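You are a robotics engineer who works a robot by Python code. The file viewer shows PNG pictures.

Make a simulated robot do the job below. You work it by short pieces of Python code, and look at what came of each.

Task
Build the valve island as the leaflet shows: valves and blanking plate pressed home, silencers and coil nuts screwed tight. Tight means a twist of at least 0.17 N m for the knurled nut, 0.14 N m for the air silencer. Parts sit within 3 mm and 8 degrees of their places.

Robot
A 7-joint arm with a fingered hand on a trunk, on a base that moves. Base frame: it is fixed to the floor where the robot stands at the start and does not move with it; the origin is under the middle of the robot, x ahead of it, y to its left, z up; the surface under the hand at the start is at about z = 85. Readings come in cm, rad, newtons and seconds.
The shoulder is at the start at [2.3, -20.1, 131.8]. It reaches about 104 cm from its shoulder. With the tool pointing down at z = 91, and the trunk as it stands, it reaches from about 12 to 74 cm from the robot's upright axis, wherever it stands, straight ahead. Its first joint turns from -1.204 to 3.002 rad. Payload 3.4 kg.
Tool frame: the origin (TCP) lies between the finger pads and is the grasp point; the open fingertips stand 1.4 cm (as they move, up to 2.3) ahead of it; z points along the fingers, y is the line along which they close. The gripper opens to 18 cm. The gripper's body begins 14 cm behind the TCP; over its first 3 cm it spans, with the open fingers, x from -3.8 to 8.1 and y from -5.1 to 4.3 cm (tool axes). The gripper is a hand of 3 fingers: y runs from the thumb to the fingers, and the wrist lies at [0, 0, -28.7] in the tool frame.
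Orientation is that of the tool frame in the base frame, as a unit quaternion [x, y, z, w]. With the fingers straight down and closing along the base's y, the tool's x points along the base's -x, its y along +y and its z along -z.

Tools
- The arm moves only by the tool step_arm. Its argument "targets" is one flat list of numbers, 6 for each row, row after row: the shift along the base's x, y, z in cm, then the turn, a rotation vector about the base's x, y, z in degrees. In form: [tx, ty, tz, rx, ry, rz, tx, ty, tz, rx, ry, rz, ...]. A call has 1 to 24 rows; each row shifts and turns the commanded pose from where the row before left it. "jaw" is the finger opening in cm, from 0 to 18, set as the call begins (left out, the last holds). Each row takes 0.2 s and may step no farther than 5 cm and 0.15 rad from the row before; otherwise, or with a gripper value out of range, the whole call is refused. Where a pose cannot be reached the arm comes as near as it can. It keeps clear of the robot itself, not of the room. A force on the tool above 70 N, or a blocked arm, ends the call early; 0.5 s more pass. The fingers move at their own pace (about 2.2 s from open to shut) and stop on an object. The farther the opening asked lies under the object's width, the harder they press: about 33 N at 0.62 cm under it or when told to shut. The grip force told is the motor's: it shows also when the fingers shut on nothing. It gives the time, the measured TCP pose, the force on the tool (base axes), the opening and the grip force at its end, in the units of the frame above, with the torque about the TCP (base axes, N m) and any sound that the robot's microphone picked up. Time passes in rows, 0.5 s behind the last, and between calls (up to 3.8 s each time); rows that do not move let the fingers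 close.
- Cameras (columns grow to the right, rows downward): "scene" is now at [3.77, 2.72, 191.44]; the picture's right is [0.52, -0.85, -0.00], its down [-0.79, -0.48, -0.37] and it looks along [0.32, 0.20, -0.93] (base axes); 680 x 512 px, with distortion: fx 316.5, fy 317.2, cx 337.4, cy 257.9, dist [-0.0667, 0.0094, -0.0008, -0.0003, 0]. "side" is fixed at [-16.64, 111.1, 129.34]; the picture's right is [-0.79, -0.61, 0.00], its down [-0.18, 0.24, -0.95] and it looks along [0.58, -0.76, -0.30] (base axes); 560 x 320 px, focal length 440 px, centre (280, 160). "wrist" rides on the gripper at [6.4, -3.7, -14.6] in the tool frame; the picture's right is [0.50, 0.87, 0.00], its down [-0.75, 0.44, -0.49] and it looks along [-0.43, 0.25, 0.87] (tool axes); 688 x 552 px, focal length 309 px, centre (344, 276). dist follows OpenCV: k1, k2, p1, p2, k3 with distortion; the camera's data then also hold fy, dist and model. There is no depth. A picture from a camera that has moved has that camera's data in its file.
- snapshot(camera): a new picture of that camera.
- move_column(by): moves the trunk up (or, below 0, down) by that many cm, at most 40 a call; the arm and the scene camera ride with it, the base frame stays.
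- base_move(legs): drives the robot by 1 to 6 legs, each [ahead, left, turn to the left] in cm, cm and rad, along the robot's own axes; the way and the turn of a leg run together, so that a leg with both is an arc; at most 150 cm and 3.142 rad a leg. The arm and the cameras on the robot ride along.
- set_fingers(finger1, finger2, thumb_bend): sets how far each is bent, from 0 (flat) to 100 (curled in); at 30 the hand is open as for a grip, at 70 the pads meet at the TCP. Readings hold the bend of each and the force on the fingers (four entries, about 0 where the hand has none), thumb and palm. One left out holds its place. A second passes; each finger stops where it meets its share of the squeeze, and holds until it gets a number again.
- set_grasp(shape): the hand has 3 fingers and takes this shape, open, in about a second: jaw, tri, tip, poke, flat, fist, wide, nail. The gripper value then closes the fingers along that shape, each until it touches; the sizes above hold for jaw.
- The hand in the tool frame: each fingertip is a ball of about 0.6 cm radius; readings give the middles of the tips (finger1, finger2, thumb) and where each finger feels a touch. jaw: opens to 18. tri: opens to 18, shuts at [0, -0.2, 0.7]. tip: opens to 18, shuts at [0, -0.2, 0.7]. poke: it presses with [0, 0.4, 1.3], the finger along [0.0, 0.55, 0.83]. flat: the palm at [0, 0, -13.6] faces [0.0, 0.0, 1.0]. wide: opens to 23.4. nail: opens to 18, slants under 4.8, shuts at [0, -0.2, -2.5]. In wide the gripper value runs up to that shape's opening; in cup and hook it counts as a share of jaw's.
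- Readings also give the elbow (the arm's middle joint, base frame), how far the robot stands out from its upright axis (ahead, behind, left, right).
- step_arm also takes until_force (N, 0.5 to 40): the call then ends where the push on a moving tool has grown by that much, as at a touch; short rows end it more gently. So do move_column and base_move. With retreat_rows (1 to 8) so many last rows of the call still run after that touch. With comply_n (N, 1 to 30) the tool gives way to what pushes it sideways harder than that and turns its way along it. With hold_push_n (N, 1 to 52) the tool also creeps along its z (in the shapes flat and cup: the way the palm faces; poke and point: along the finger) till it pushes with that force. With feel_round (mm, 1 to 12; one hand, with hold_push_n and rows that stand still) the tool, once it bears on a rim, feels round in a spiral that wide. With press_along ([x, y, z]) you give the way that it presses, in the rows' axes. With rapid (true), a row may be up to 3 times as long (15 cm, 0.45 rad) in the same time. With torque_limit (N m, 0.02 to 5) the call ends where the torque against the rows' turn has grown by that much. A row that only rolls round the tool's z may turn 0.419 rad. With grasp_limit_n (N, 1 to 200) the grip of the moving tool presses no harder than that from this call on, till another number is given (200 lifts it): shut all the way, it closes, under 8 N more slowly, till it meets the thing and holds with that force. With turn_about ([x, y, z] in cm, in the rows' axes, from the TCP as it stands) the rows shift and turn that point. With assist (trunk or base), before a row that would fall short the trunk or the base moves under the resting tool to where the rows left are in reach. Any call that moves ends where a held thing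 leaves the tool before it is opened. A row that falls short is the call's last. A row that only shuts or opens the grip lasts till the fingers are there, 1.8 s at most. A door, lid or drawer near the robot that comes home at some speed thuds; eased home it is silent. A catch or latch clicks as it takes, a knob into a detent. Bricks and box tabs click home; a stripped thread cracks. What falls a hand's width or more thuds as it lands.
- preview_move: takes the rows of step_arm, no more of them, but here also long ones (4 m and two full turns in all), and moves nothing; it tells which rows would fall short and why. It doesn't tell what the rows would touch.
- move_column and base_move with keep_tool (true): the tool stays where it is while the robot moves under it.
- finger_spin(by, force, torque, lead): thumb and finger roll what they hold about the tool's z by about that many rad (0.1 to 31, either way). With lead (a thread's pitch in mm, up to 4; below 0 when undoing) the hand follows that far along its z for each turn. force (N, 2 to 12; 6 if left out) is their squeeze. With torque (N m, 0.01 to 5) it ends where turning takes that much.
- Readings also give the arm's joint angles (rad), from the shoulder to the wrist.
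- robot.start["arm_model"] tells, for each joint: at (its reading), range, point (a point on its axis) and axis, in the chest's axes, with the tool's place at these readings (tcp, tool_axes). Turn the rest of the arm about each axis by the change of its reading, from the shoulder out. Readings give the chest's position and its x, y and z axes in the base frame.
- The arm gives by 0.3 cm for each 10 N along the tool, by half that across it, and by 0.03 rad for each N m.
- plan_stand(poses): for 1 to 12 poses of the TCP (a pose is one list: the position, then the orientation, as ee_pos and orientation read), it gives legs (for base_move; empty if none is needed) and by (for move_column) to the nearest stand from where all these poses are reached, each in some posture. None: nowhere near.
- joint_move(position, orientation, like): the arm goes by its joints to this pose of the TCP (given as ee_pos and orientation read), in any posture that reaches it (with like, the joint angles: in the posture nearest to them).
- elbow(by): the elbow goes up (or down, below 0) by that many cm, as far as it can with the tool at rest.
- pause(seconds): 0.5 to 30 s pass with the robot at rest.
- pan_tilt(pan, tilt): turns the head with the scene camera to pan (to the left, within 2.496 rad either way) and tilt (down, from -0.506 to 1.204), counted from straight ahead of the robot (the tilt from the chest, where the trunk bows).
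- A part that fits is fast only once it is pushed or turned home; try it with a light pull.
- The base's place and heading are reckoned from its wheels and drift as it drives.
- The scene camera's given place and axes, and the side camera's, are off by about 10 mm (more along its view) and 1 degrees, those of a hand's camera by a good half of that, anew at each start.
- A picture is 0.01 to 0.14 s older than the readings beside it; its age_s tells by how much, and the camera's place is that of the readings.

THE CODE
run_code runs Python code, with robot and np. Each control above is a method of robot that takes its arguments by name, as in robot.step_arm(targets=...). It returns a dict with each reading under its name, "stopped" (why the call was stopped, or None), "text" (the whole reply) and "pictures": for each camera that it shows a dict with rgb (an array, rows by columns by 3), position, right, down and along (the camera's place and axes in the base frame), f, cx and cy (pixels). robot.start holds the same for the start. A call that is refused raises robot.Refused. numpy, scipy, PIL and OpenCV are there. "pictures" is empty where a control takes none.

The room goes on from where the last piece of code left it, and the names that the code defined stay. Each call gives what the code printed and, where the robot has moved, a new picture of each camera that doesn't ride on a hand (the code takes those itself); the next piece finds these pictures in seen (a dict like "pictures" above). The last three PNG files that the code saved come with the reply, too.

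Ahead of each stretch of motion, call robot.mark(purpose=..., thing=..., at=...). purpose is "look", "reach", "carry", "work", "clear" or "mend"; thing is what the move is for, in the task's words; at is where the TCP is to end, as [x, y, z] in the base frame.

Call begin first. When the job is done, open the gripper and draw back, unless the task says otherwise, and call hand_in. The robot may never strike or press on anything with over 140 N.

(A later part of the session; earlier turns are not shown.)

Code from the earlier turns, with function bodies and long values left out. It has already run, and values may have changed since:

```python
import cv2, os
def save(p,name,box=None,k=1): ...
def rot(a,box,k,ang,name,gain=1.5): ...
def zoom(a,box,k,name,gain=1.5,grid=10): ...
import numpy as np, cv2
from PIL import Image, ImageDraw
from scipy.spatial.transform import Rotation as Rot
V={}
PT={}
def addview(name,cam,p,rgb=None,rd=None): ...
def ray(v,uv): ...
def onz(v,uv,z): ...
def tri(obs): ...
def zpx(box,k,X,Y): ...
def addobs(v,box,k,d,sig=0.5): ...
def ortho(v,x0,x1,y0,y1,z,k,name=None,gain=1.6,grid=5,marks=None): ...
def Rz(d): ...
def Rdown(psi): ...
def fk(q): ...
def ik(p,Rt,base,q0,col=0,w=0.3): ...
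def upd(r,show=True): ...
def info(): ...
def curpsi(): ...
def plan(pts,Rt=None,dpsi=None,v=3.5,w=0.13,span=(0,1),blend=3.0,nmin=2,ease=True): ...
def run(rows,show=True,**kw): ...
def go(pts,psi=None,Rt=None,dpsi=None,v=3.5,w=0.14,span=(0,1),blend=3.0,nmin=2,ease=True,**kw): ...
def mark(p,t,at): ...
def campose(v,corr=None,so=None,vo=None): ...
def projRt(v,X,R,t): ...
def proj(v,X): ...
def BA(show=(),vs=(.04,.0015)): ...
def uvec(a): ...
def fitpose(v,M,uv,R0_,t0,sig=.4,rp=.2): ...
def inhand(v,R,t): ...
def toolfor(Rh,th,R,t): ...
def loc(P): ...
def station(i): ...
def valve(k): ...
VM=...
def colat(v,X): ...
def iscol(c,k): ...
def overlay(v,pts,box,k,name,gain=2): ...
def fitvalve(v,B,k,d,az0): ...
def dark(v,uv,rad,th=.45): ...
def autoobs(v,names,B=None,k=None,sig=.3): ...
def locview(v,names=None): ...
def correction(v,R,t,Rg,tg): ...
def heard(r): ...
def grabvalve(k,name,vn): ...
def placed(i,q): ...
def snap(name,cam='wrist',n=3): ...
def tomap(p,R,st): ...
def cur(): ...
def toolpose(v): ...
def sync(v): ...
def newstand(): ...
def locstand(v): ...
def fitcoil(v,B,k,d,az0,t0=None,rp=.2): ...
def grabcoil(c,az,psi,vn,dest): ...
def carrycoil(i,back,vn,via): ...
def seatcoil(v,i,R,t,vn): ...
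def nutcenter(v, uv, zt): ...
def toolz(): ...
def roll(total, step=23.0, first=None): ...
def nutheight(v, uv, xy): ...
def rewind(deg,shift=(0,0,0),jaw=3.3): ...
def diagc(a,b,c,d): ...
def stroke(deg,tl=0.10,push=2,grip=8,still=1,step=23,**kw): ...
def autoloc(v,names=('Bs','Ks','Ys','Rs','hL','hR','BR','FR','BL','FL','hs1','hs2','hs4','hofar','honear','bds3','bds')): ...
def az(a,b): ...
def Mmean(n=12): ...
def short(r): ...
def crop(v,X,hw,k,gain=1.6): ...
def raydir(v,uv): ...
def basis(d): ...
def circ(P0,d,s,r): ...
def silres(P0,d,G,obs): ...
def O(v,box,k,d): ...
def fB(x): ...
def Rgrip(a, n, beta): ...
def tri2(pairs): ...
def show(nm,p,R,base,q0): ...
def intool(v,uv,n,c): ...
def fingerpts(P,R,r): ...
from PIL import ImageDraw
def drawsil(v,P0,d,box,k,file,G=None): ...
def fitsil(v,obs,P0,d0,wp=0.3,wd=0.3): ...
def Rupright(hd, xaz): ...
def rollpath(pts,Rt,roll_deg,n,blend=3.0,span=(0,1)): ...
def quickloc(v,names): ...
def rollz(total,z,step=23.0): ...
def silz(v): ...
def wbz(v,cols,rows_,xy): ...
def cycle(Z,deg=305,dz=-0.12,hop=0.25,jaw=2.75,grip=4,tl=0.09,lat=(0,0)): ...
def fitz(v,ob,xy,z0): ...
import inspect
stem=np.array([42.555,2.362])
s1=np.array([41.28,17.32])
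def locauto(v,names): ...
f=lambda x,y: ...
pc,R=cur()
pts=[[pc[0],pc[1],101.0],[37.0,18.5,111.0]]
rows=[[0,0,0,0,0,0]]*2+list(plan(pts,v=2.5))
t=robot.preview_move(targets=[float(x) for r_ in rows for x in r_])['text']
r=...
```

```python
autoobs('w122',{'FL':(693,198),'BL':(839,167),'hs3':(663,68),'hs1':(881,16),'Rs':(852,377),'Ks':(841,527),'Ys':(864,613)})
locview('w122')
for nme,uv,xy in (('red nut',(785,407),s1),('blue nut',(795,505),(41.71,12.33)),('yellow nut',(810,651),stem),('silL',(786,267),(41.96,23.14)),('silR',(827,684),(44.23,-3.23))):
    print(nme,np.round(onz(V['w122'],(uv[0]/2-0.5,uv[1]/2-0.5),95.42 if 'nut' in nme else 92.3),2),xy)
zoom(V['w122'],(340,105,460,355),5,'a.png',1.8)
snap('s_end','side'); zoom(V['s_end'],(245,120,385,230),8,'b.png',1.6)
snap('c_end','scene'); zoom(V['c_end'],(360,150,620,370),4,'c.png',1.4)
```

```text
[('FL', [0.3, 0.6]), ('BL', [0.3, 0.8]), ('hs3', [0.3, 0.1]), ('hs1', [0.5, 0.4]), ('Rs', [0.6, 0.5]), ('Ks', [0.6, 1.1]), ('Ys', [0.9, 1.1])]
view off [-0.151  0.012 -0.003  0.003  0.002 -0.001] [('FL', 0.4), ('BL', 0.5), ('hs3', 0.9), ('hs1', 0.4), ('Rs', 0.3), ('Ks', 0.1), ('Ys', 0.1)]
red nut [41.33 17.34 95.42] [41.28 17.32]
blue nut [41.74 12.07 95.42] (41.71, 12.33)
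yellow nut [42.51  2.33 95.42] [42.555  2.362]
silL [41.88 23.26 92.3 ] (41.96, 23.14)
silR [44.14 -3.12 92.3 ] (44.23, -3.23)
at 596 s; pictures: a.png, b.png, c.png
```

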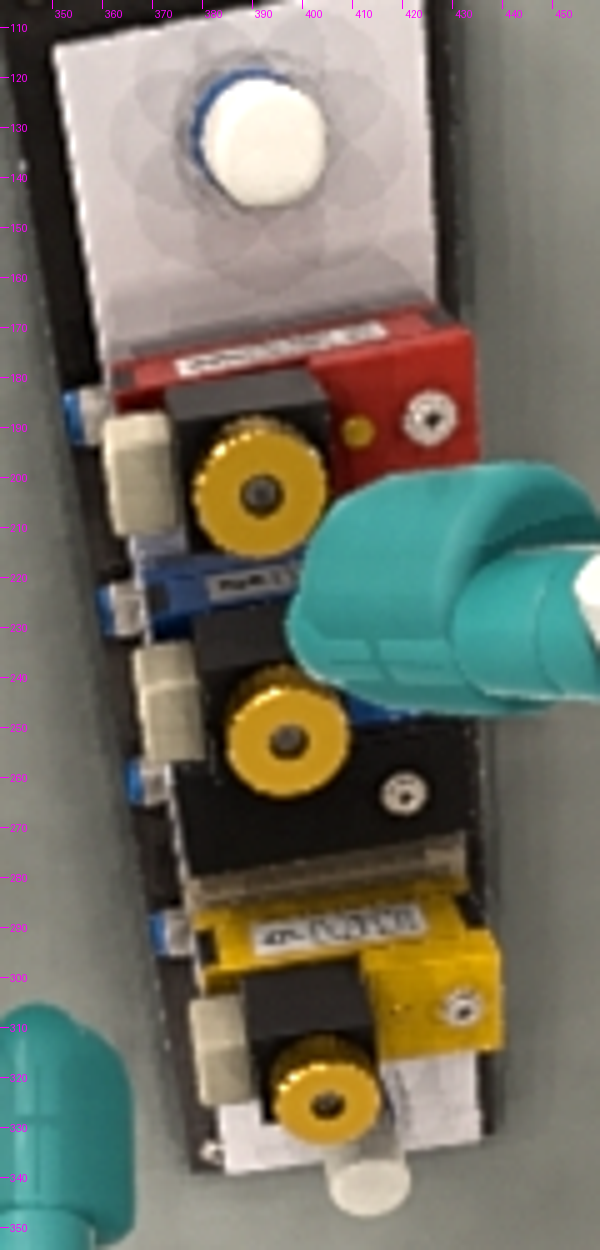

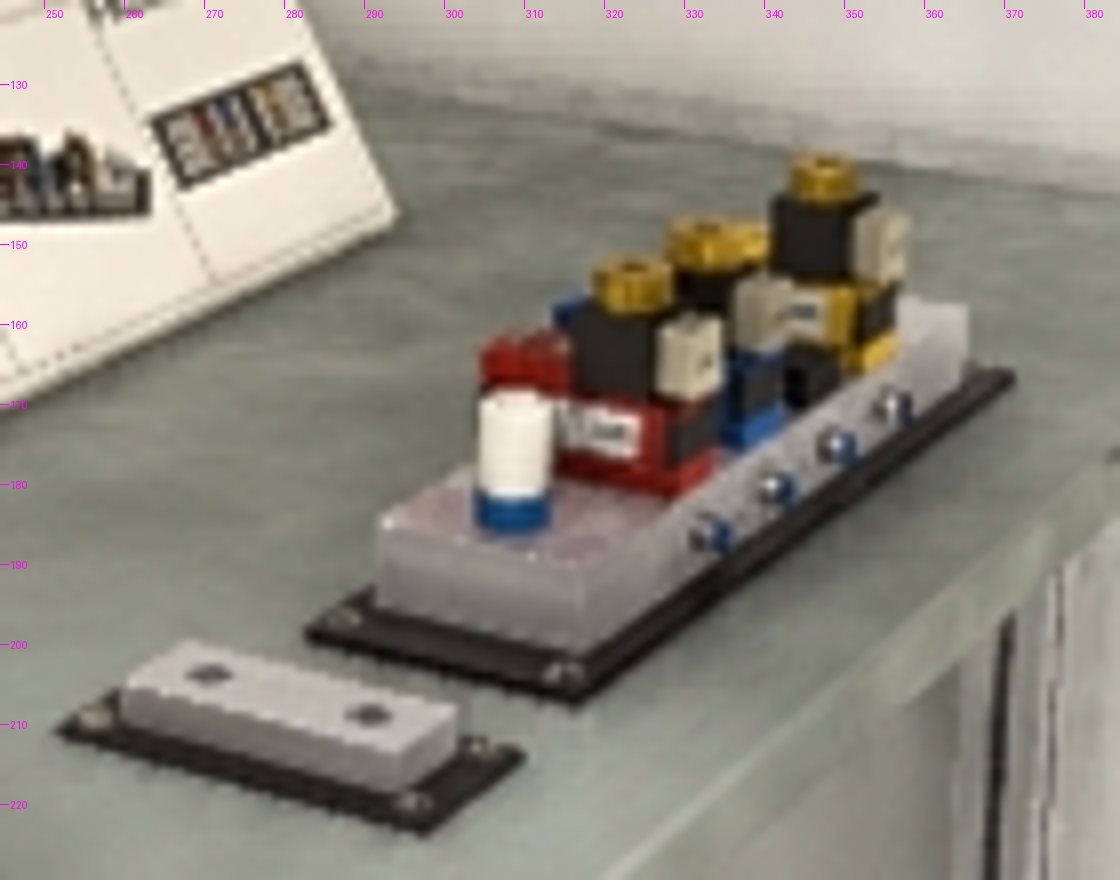

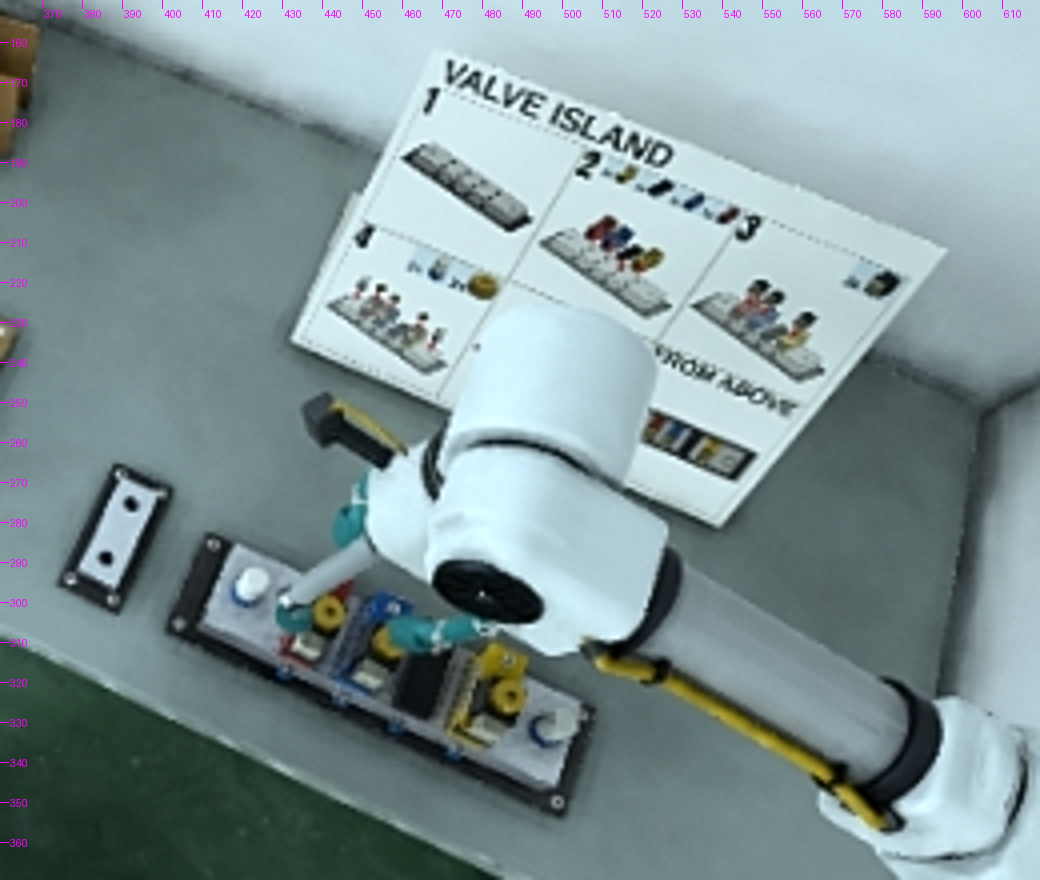

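```python
def mk(v,box,k,pts,fn,gain=1.8):
    zoom(V[v],box,k,'tmp_.png',gain)
    im=Image.open('tmp_.png').convert('RGB'); d=ImageDraw.Draw(im)
    for P_,rad,col in pts:
        c=[np.array(proj(V[v],np.array(P_)+rad*np.array([np.cos(t),np.sin(t),0]))) for t in np.linspace(0,2*np.pi,40)]
        for u in c:
            x=(u[0]+0.5-box[0])*k; y=(u[1]+0.5-box[1])*k; d.ellipse([x-1.5,y-1.5,x+1.5,y+1.5],fill=col)
    os.remove('tmp_.png'); im.save(fn)
N=[([41.28,17.32,95.43],1.27,(255,0,0)),([41.71,12.33,95.43],1.27,(255,0,0)),([42.555,2.362,95.43],1.27,(255,0,0)),
   ([41.28,17.32,95.43],.43,(255,0,0)),([41.71,12.33,95.43],.43,(255,0,0)),([42.555,2.362,95.43],.43,(255,0,0))]
mk('w122',(355,175,445,345),7,N,'a.png')
mk('w102',(110,90,230,240),7,N+[(PT['Bs'],0.3,(0,255,0))],'b.png')
mk('w119',(260,230,410,460),5,N+[(PT['Bs'],0.3,(0,255,0))],'c.png')
```

```text
at 596 s; pictures: a.png, b.png, c.png
```

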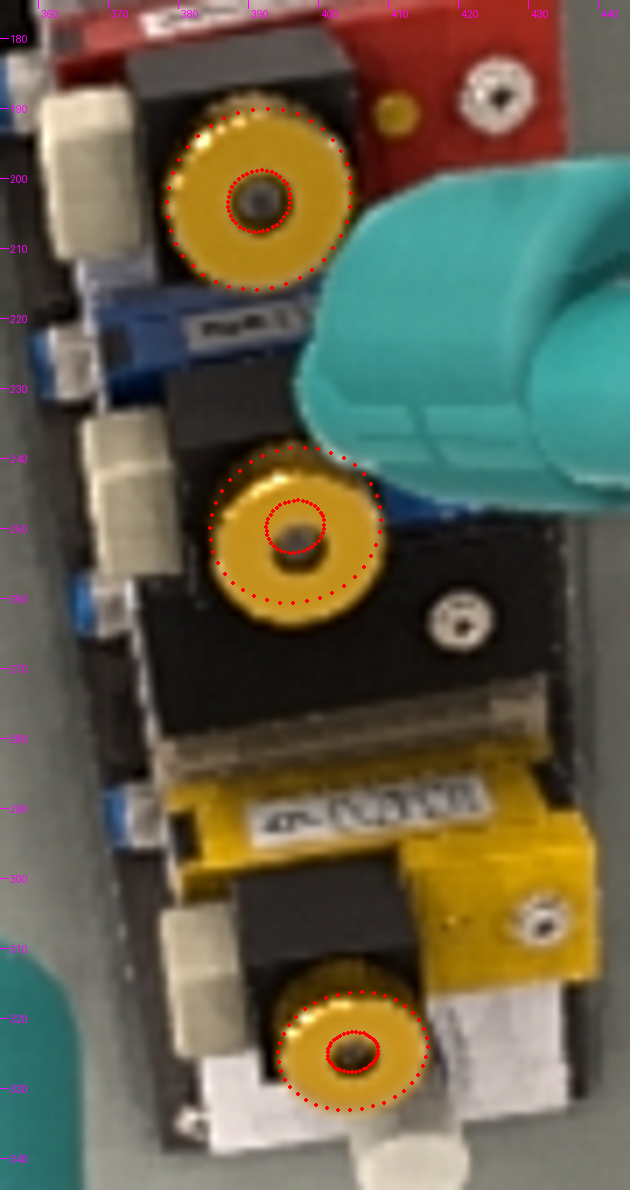

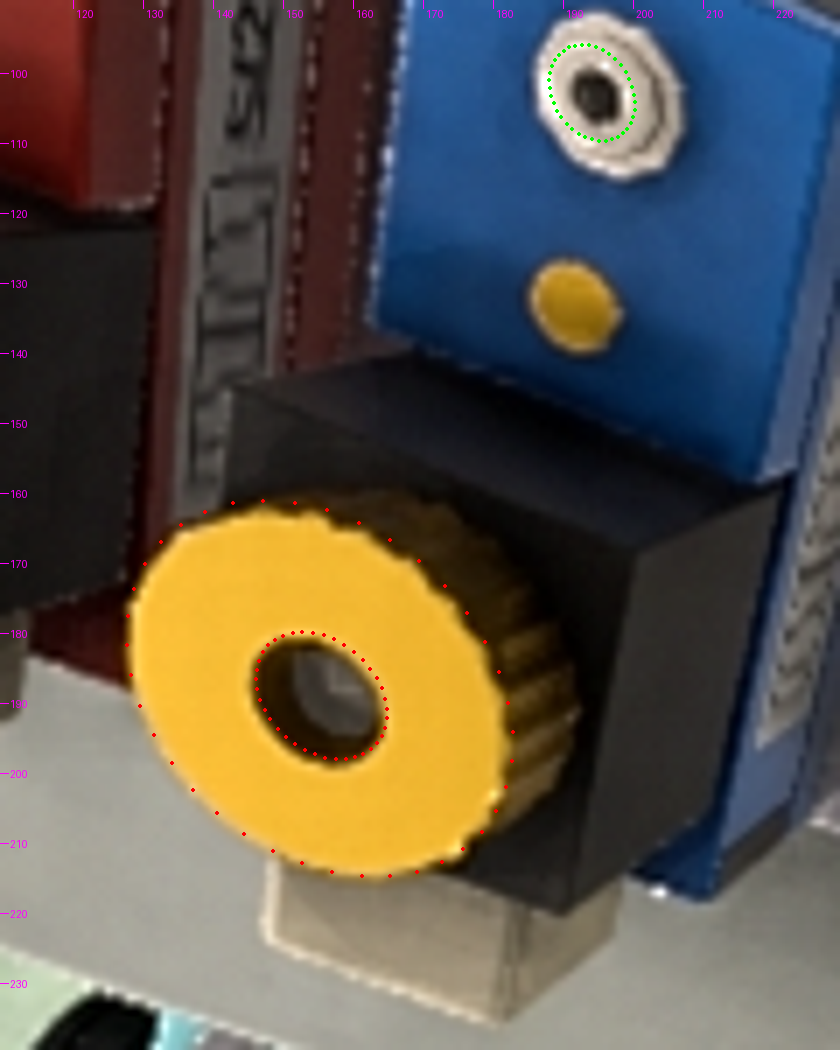

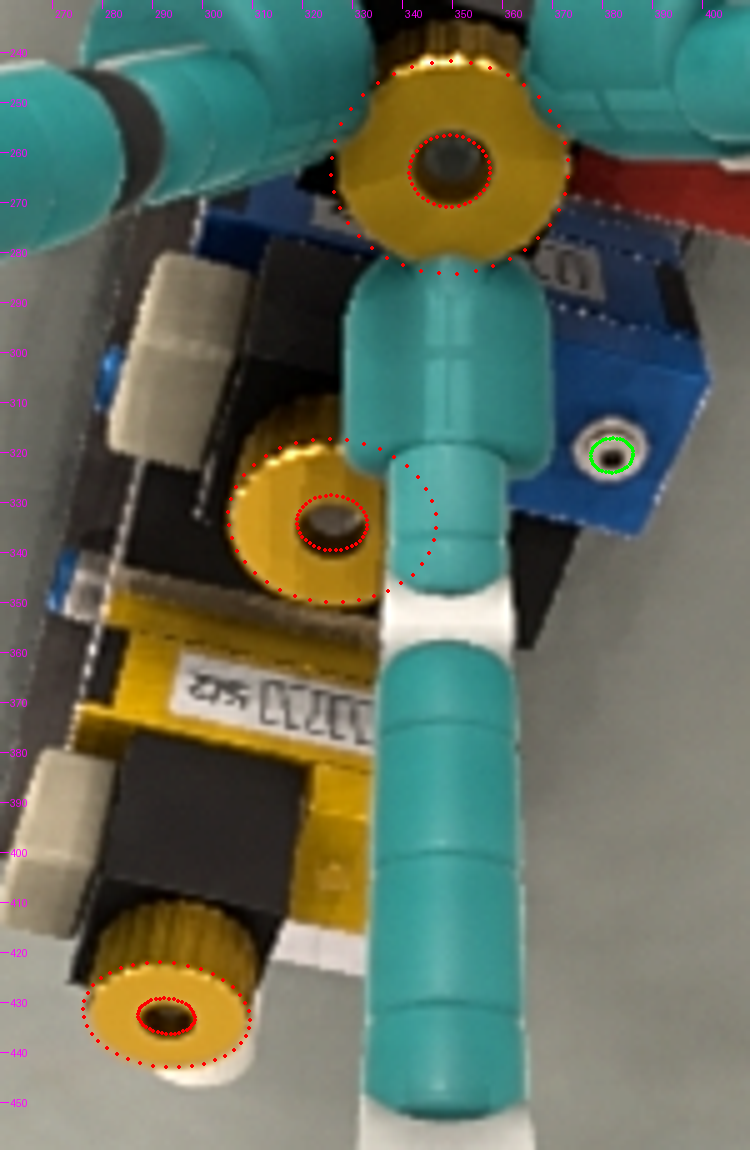

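```python
print(VM); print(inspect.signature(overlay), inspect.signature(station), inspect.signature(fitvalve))
print([ (k,V[k]['cam']) for k in V if V[k]['cam']!='wrist'])
snap('w123','wrist',8)
zoom(V['w123'],(350,160,445,300),9,'a.png',2.4)
snap('s_end2','side',10); zoom(V['s_end2'],(298,132,368,192),16,'b.png',1.8)
```

```text
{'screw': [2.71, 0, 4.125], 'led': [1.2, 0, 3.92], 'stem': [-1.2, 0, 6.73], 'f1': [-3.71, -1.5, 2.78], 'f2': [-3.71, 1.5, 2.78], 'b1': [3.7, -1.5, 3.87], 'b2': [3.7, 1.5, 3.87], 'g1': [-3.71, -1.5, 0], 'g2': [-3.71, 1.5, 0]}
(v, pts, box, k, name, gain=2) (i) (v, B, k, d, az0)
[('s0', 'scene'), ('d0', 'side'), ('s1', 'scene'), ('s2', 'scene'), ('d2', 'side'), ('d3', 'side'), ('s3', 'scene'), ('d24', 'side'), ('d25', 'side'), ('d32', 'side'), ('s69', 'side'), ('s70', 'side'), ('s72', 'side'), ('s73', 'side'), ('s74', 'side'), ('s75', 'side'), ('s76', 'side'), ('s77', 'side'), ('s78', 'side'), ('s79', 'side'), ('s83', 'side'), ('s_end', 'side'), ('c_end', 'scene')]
at 596 s; pictures: a.png, b.png
```

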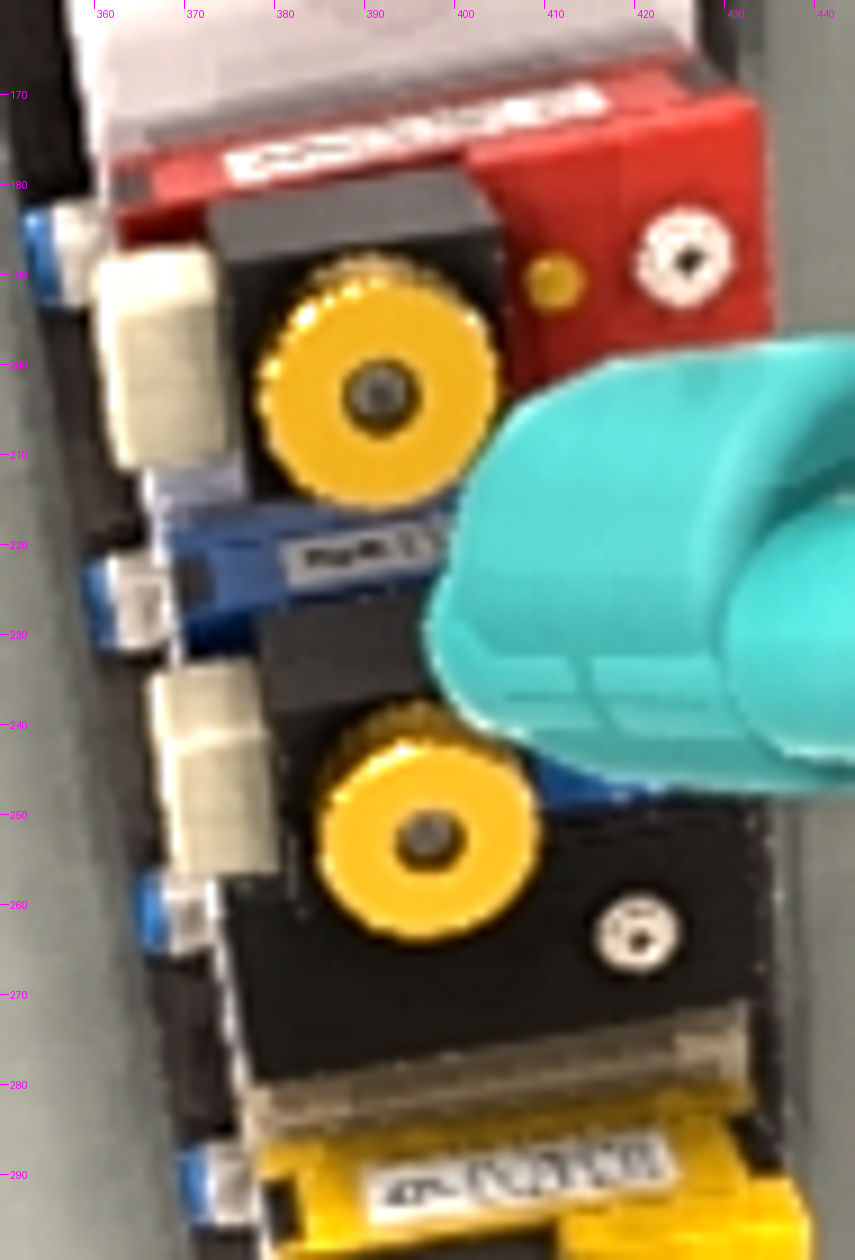

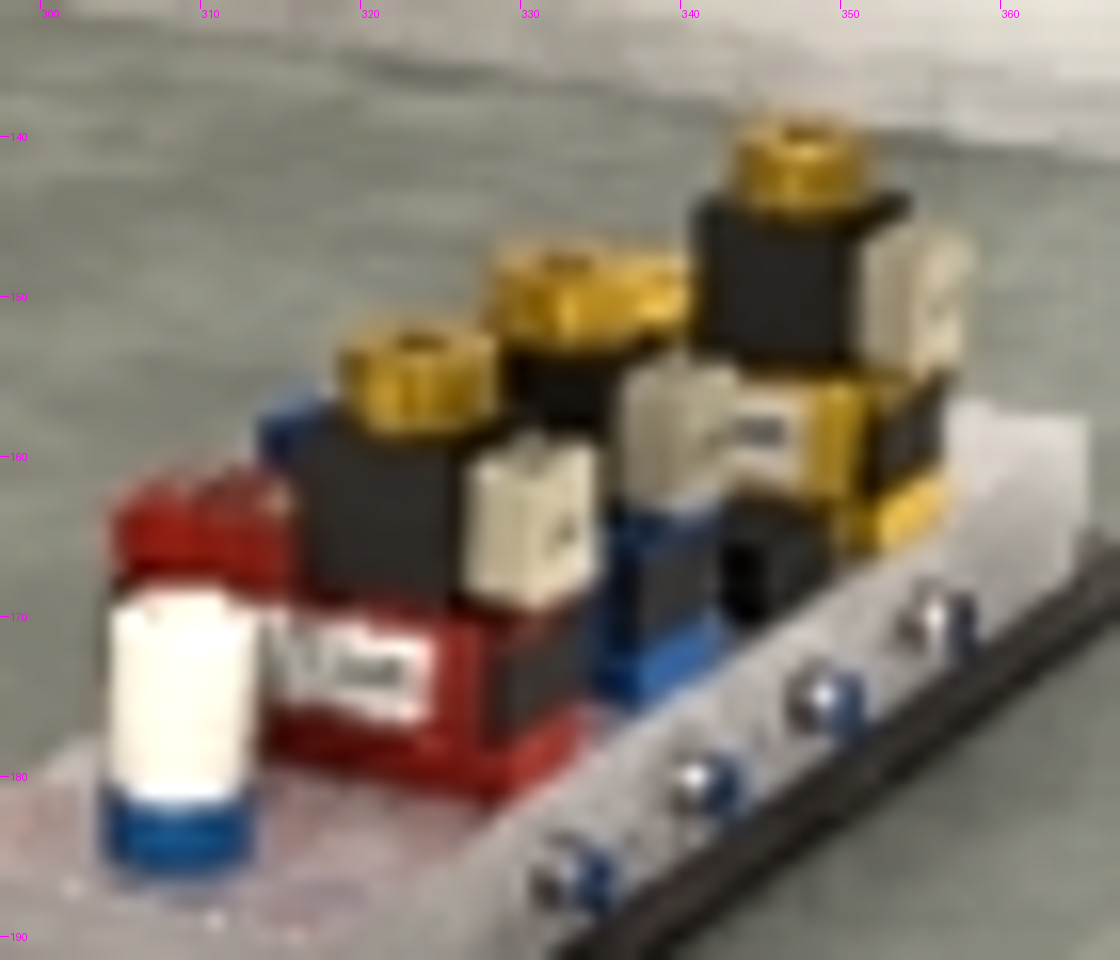

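```python
autoobs('w123',{'FL':(693,198),'BL':(839,167),'hs3':(663,68),'hs1':(881,16),'Rs':(852,377),'Ks':(841,527),'Ys':(864,613)})
locview('w123')
Rm=Rot.from_euler('z',4.95,degrees=True).as_matrix()
ST={'r':np.array([41.28,17.32]),'b':np.array([41.71,12.33]),'y':np.array([42.555,2.362])}
def loc(k,x,y,z): return np.array([*ST[k],0])+Rm@np.array([x,y,0])+np.array([0,0,z])
def wire(v,box,k,polys,fn,gain=2.2):
    zoom(V[v],box,k,'tmp_.png',gain)
    im=Image.open('tmp_.png').convert('RGB'); d=ImageDraw.Draw(im)
    for pl,col in polys:
        c=[np.array(proj(V[v],P_)) for P_ in pl]
        d.line([((u[0]+0.5-box[0])*k,(u[1]+0.5-box[1])*k) for u in c],fill=col,width=1)
    os.remove('tmp_.png'); im.save(fn)
def rect(k,x0,x1,y,z): return [loc(k,x0,-y,z),loc(k,x0,y,z),loc(k,x1,y,z),loc(k,x1,-y,z),loc(k,x0,-y,z)]
def cir(k,x,r,z): return [loc(k,x+r*np.cos(t),r*np.sin(t),z) for t in np.linspace(0,2*np.pi,30)]
def model():
    out=[]
    for k in ST:
        out+=[(rect(k,-2.51,4.9,1.5,88.5),(0,255,0)),(rect(k,-2.51,1.7,1.5,91.3),(0,255,255)),(rect(k,1.7,4.9,1.5,92.37),(255,0,255)),(rect(k,-1.49,1.46,1.37,94.38),(255,255,255)),(rect(k,-2.9,-1.5,0.9,93.9),(255,0,0)),(cir(k,0,1.27,95.43),(255,0,0))]
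    return out
wire('w123',(350,160,445,300),9,model(),'a.png')
wire('w119',(260,230,410,420),6,model(),'b.png')
```

```text
[('FL', [0.3, 0.6]), ('BL', [0.3, 0.8]), ('hs3', [0.3, 0.1]), ('hs1', [0.5, 0.3]), ('Rs', [0.6, 0.5]), ('Ks', [0.6, 1.1]), ('Ys', [0.9, 1.1])]
view off [-0.149  0.013 -0.002  0.003  0.002 -0.001] [('FL', 0.4), ('BL', 0.4), ('hs3', 0.9), ('hs1', 0.4), ('Rs', 0.3), ('Ks', 0.1), ('Ys', 0.1)]
at 596 s; pictures: a.png, b.png
```

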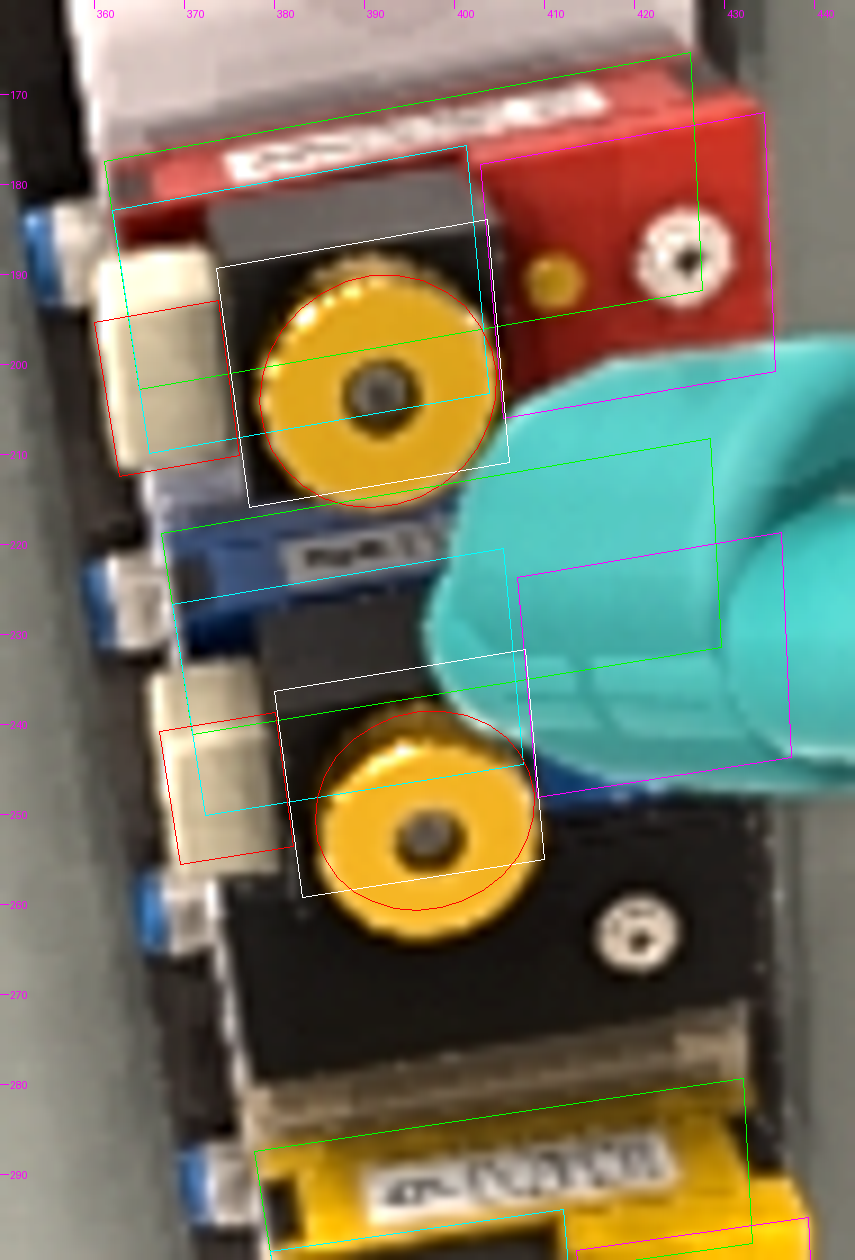

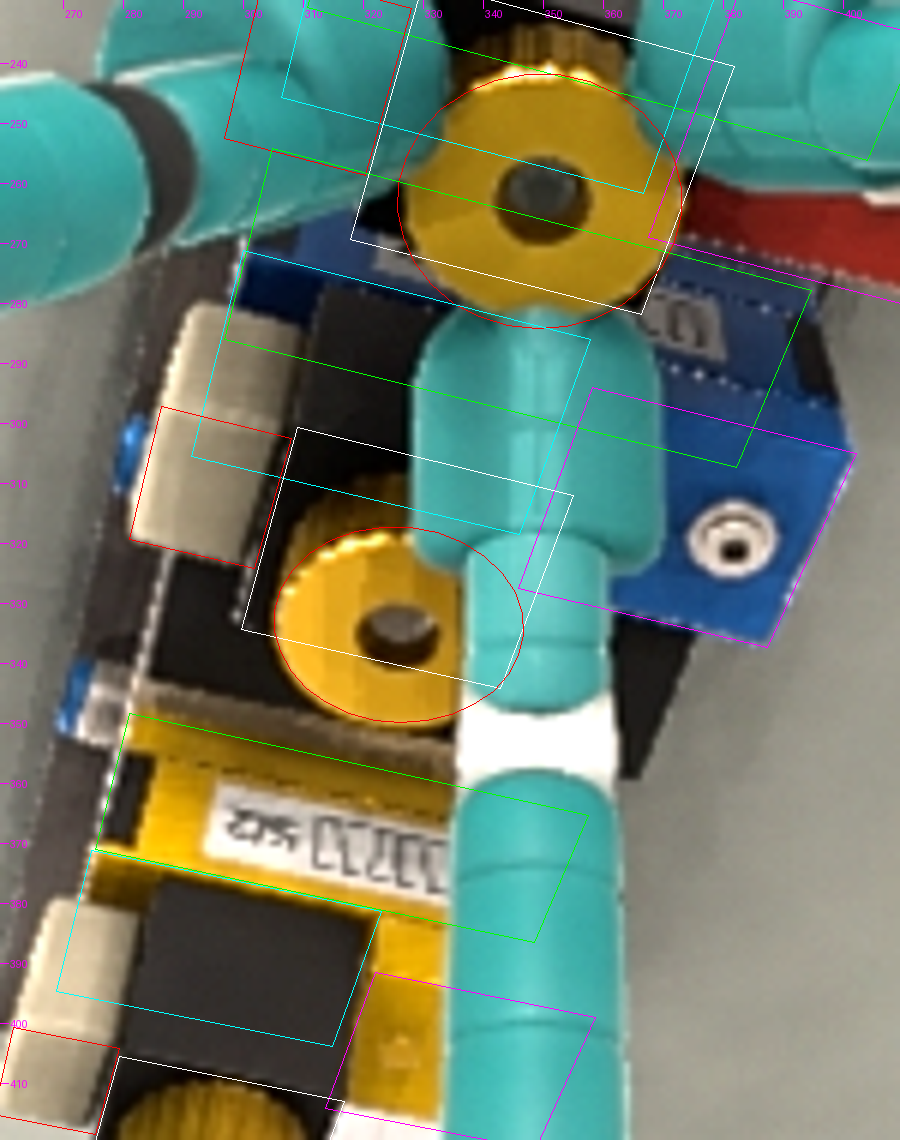

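```python
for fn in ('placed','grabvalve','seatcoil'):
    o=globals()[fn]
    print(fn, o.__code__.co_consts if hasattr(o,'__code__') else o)
sync('w123'); pc,R=cur(); print(pc,curpsi())
pts=[[41.0,13.0,103.0],[41.72,12.2,100.5],[41.72,12.2,99.0]]
rows=plan(pts,Rt=Rdown(-25),dpsi=-25-curpsi(),v=2.5,w=0.135,span=(0,0.95))
print(len(rows),robot.preview_move(targets=[float(x) for r_ in rows for x in r_])['text'])
mark('mend','blue valve',[41.71,12.33,96.1])
r=run(rows,jaw=3.3); print(heard(r),r['finger forces'],r['joint angles'])
snap('w124','wrist',5); save(V['w124'],'a.png',k=2)
```

```text
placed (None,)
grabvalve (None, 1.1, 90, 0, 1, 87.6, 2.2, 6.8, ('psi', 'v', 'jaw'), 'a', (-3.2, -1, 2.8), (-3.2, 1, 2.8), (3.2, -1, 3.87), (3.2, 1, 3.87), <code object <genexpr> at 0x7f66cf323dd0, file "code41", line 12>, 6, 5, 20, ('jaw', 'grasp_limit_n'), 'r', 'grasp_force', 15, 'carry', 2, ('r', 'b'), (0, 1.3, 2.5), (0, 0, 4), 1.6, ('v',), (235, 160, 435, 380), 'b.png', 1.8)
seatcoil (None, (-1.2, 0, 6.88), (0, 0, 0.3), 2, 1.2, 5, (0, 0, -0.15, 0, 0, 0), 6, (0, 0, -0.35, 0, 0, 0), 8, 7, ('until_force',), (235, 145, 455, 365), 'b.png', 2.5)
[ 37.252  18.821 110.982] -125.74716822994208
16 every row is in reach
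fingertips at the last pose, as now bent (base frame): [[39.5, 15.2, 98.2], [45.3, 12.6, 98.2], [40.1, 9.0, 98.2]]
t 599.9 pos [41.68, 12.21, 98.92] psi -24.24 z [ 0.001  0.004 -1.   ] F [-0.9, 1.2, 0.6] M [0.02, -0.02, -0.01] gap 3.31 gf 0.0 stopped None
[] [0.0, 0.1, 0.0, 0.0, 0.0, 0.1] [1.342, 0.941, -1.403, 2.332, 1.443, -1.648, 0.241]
at 600 s; pictures: scene, side, a.png
```

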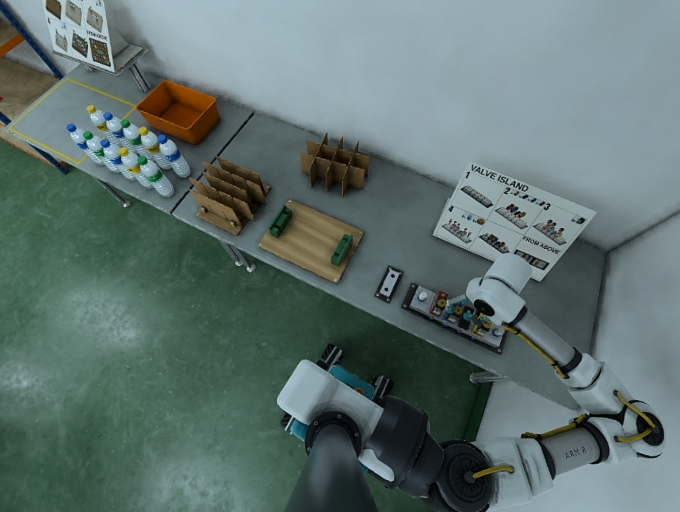

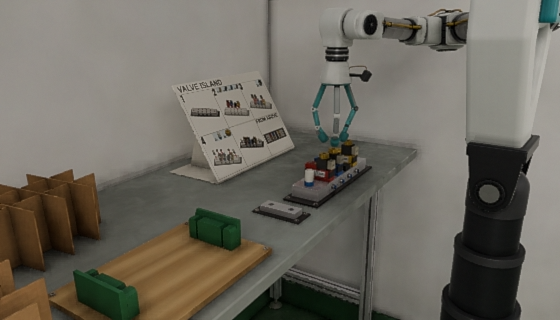

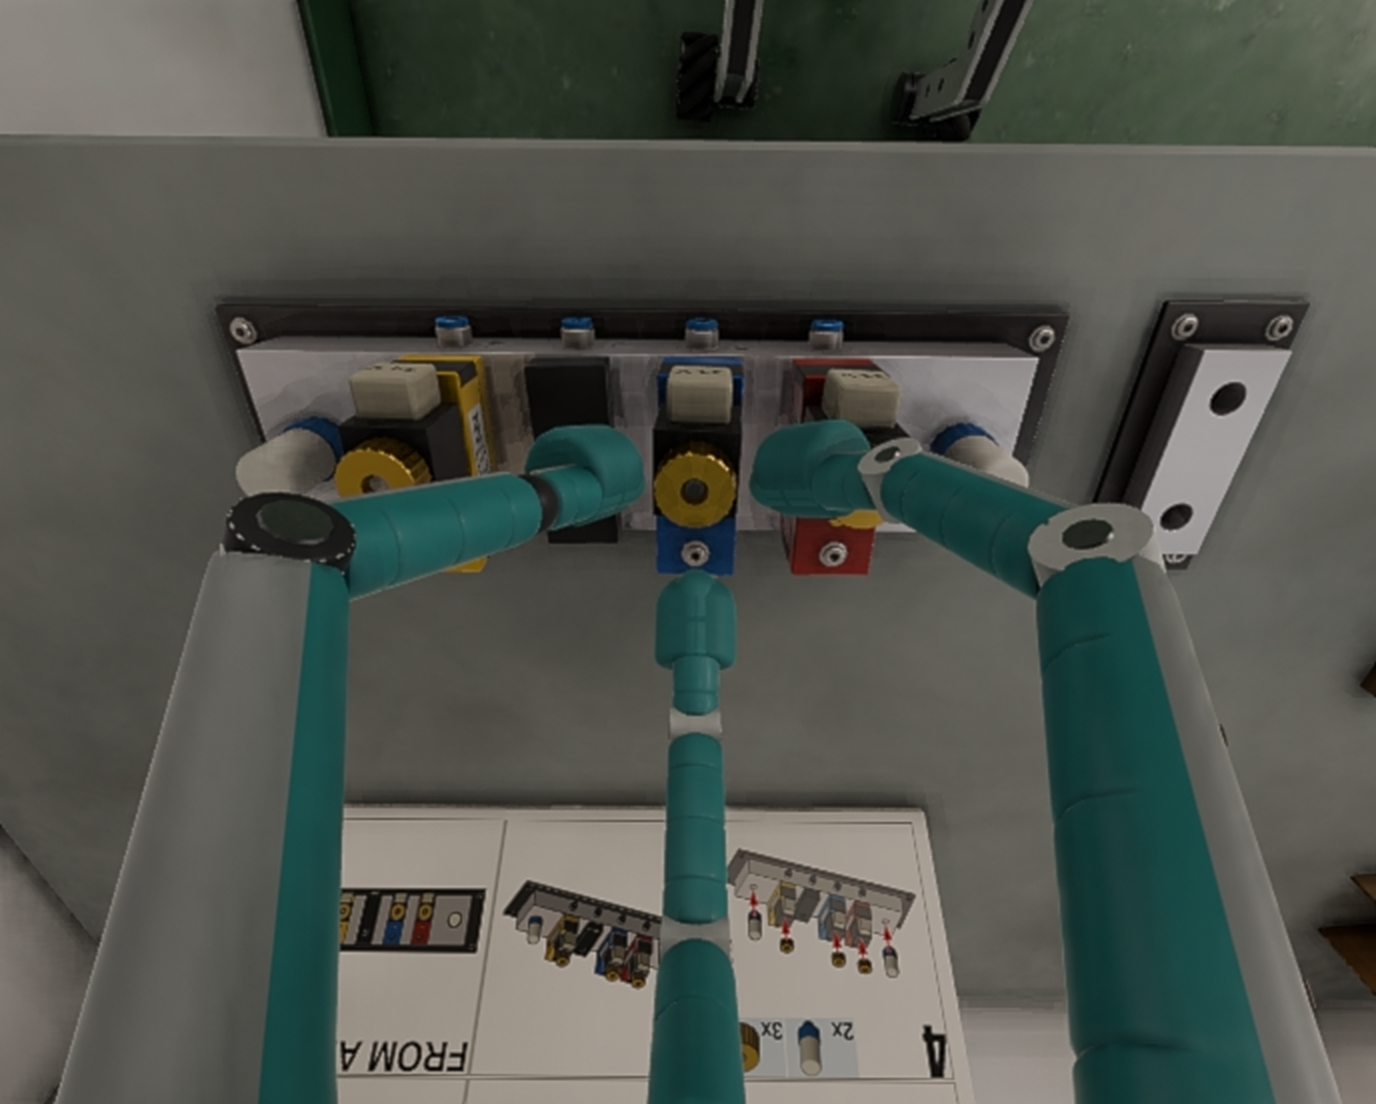

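```python
autoobs('w124',{'FR':(242,329),'FL':(1042,337),'hs3':(1184,326),'hs4':(1281,327),'Rs':(832,553)})
locview('w124'); sync('w124'); print(toolpose('w124'))
wire('w124',(305,150,450,300),7,model()+[(cir('b',3.91,0.2,92.62),(0,255,0)),(cir('r',3.91,0.2,92.62),(0,255,0))],'a.png',gain=2.0)
zoom(V['w124'],(315,155,385,295),9,'b.png',2.0)
```

```text
[('FR', [-0.8, 1.7]), ('FL', [1.3, 1.4]), ('hs3', [2.0, 1.1]), ('hs4', [1.0, 1.0]), ('Rs', [1.4, 2.0])]
view off [-0.116 -0.025  0.057 -0.     0.002 -0.   ] [('FR', 0.1), ('FL', 0.2), ('hs3', 1.4), ('hs4', 0.5), ('Rs', 0.1)]
(array([41.478, 12.046, 98.833]), array([[-0.908,  0.419,  0.003],
       [ 0.419,  0.908,  0.007],
       [ 0.   ,  0.008, -1.   ]]))
at 600 s; pictures: a.png, b.png
```

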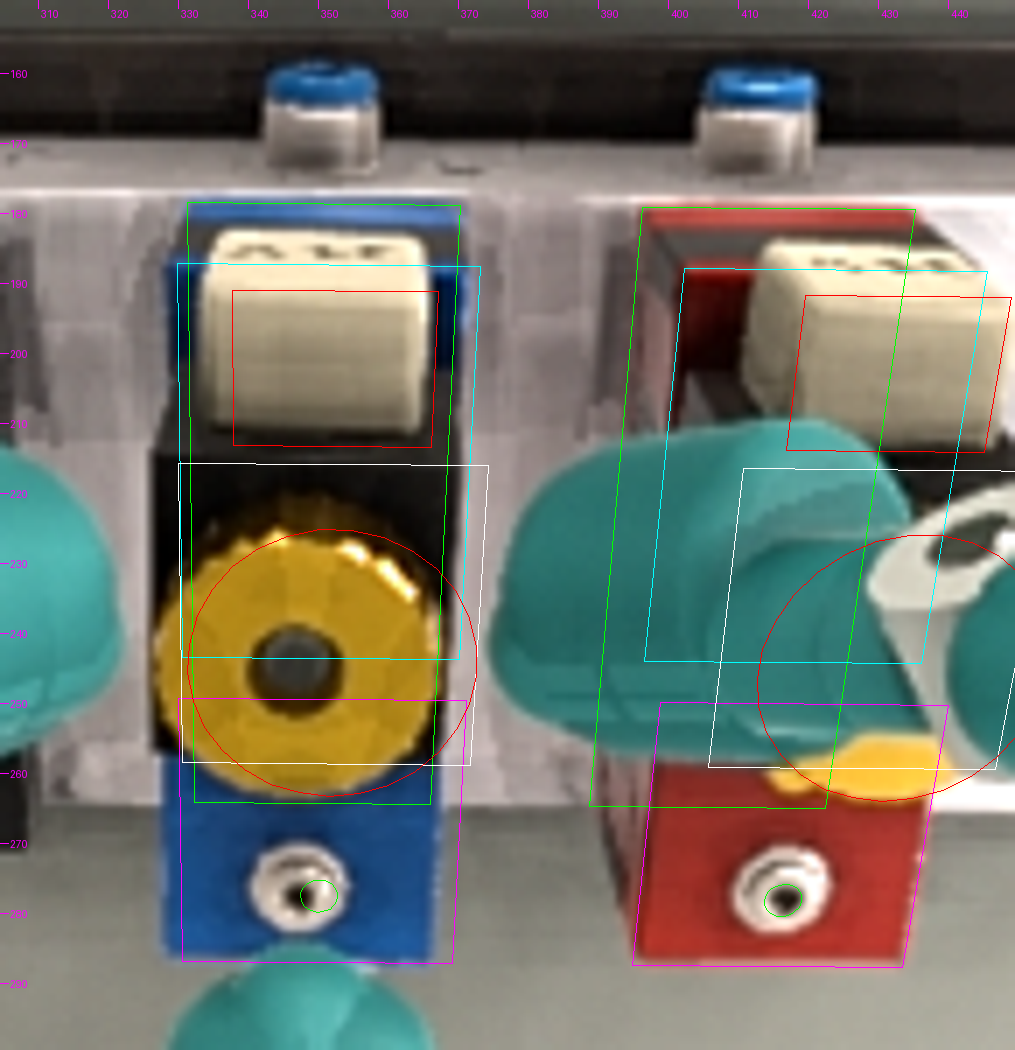

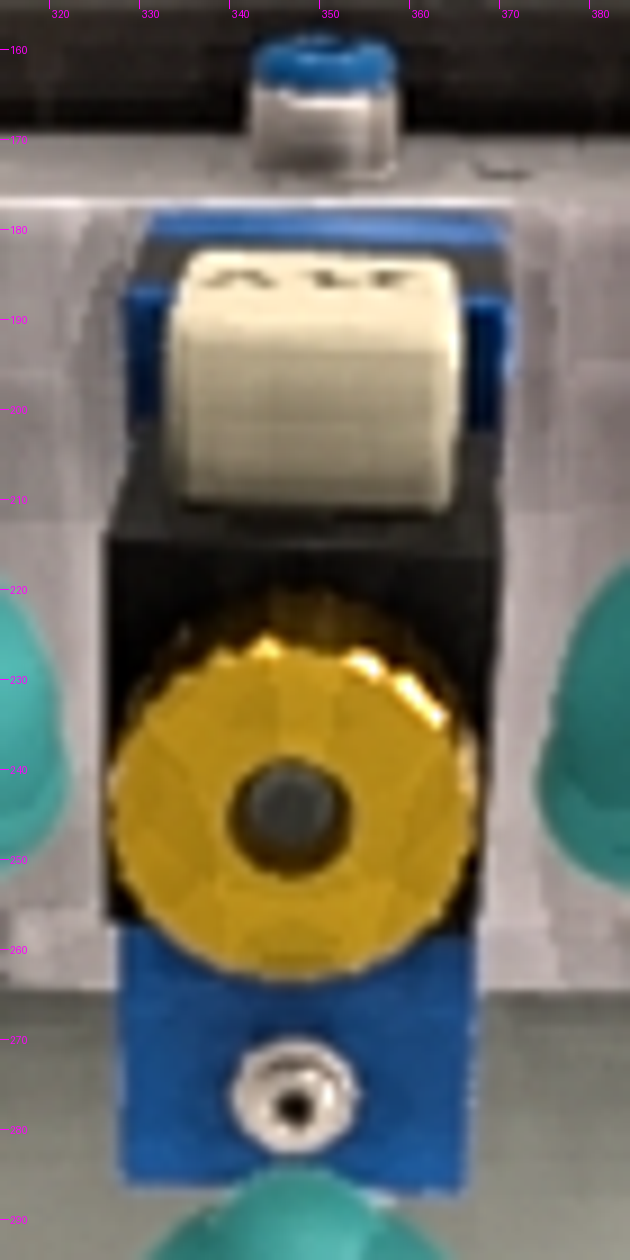

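```python
nb=onz(V['w124'],(315+290/9-0.5,155+817/9-0.5),95.45); print(nb)
P,R=toolpose('w124'); d=nb-P; print(d)
dz=96.05-P[2]
rows=[[d[0]*0.5,d[1]*0.5,dz*0.25,0,0,0],[d[0]*0.5,d[1]*0.5,dz*0.35,0,0,0],[0,0,dz*0.25,0,0,0],[0,0,dz*0.15,0,0,0]]
r=run(rows,until_force=4); print(r['finger forces'])
if not r['stopped']:
    r=run([[0,0,0,0,0,0]]*4,jaw=0,grasp_limit_n=18); print(heard(r),r['finger forces'],r['fingertips'])
snap('w125'); save(V['w125'],'a.png',k=2); zoom(V['w125'],(295,175,405,305),8,'b.png',1.8)
```

```text
[41.765 12.011 95.45 ]
[ 0.286 -0.035 -3.383]
t 601.5 pos [41.79, 12.23, 96.06] psi -24.37 z [ 0.001  0.004 -1.   ] F [0.1, 0.1, 0.2] M [0.01, 0.0, 0.01] gap 3.31 gf 0.0 stopped None
[0.0, 0.0, 0.0, 0.1, 0.1, 0.1]
t 603.4 pos [41.83, 12.21, 95.99] psi -24.37 z [ 0.004  0.009 -1.   ] F [1.6, 2.1, -0.9] M [0.13, 0.03, -0.12] gap 2.23 gf 18.1 stopped None
[] [18.3, 14.6, 0.0, 0.0, 17.0, 0.0] [[1.58, 1.23, 0.64], [-1.13, 0.84, 0.56], [0.0, -1.2, 0.6]]
at 603 s; pictures: scene, side, a.png, b.png
```

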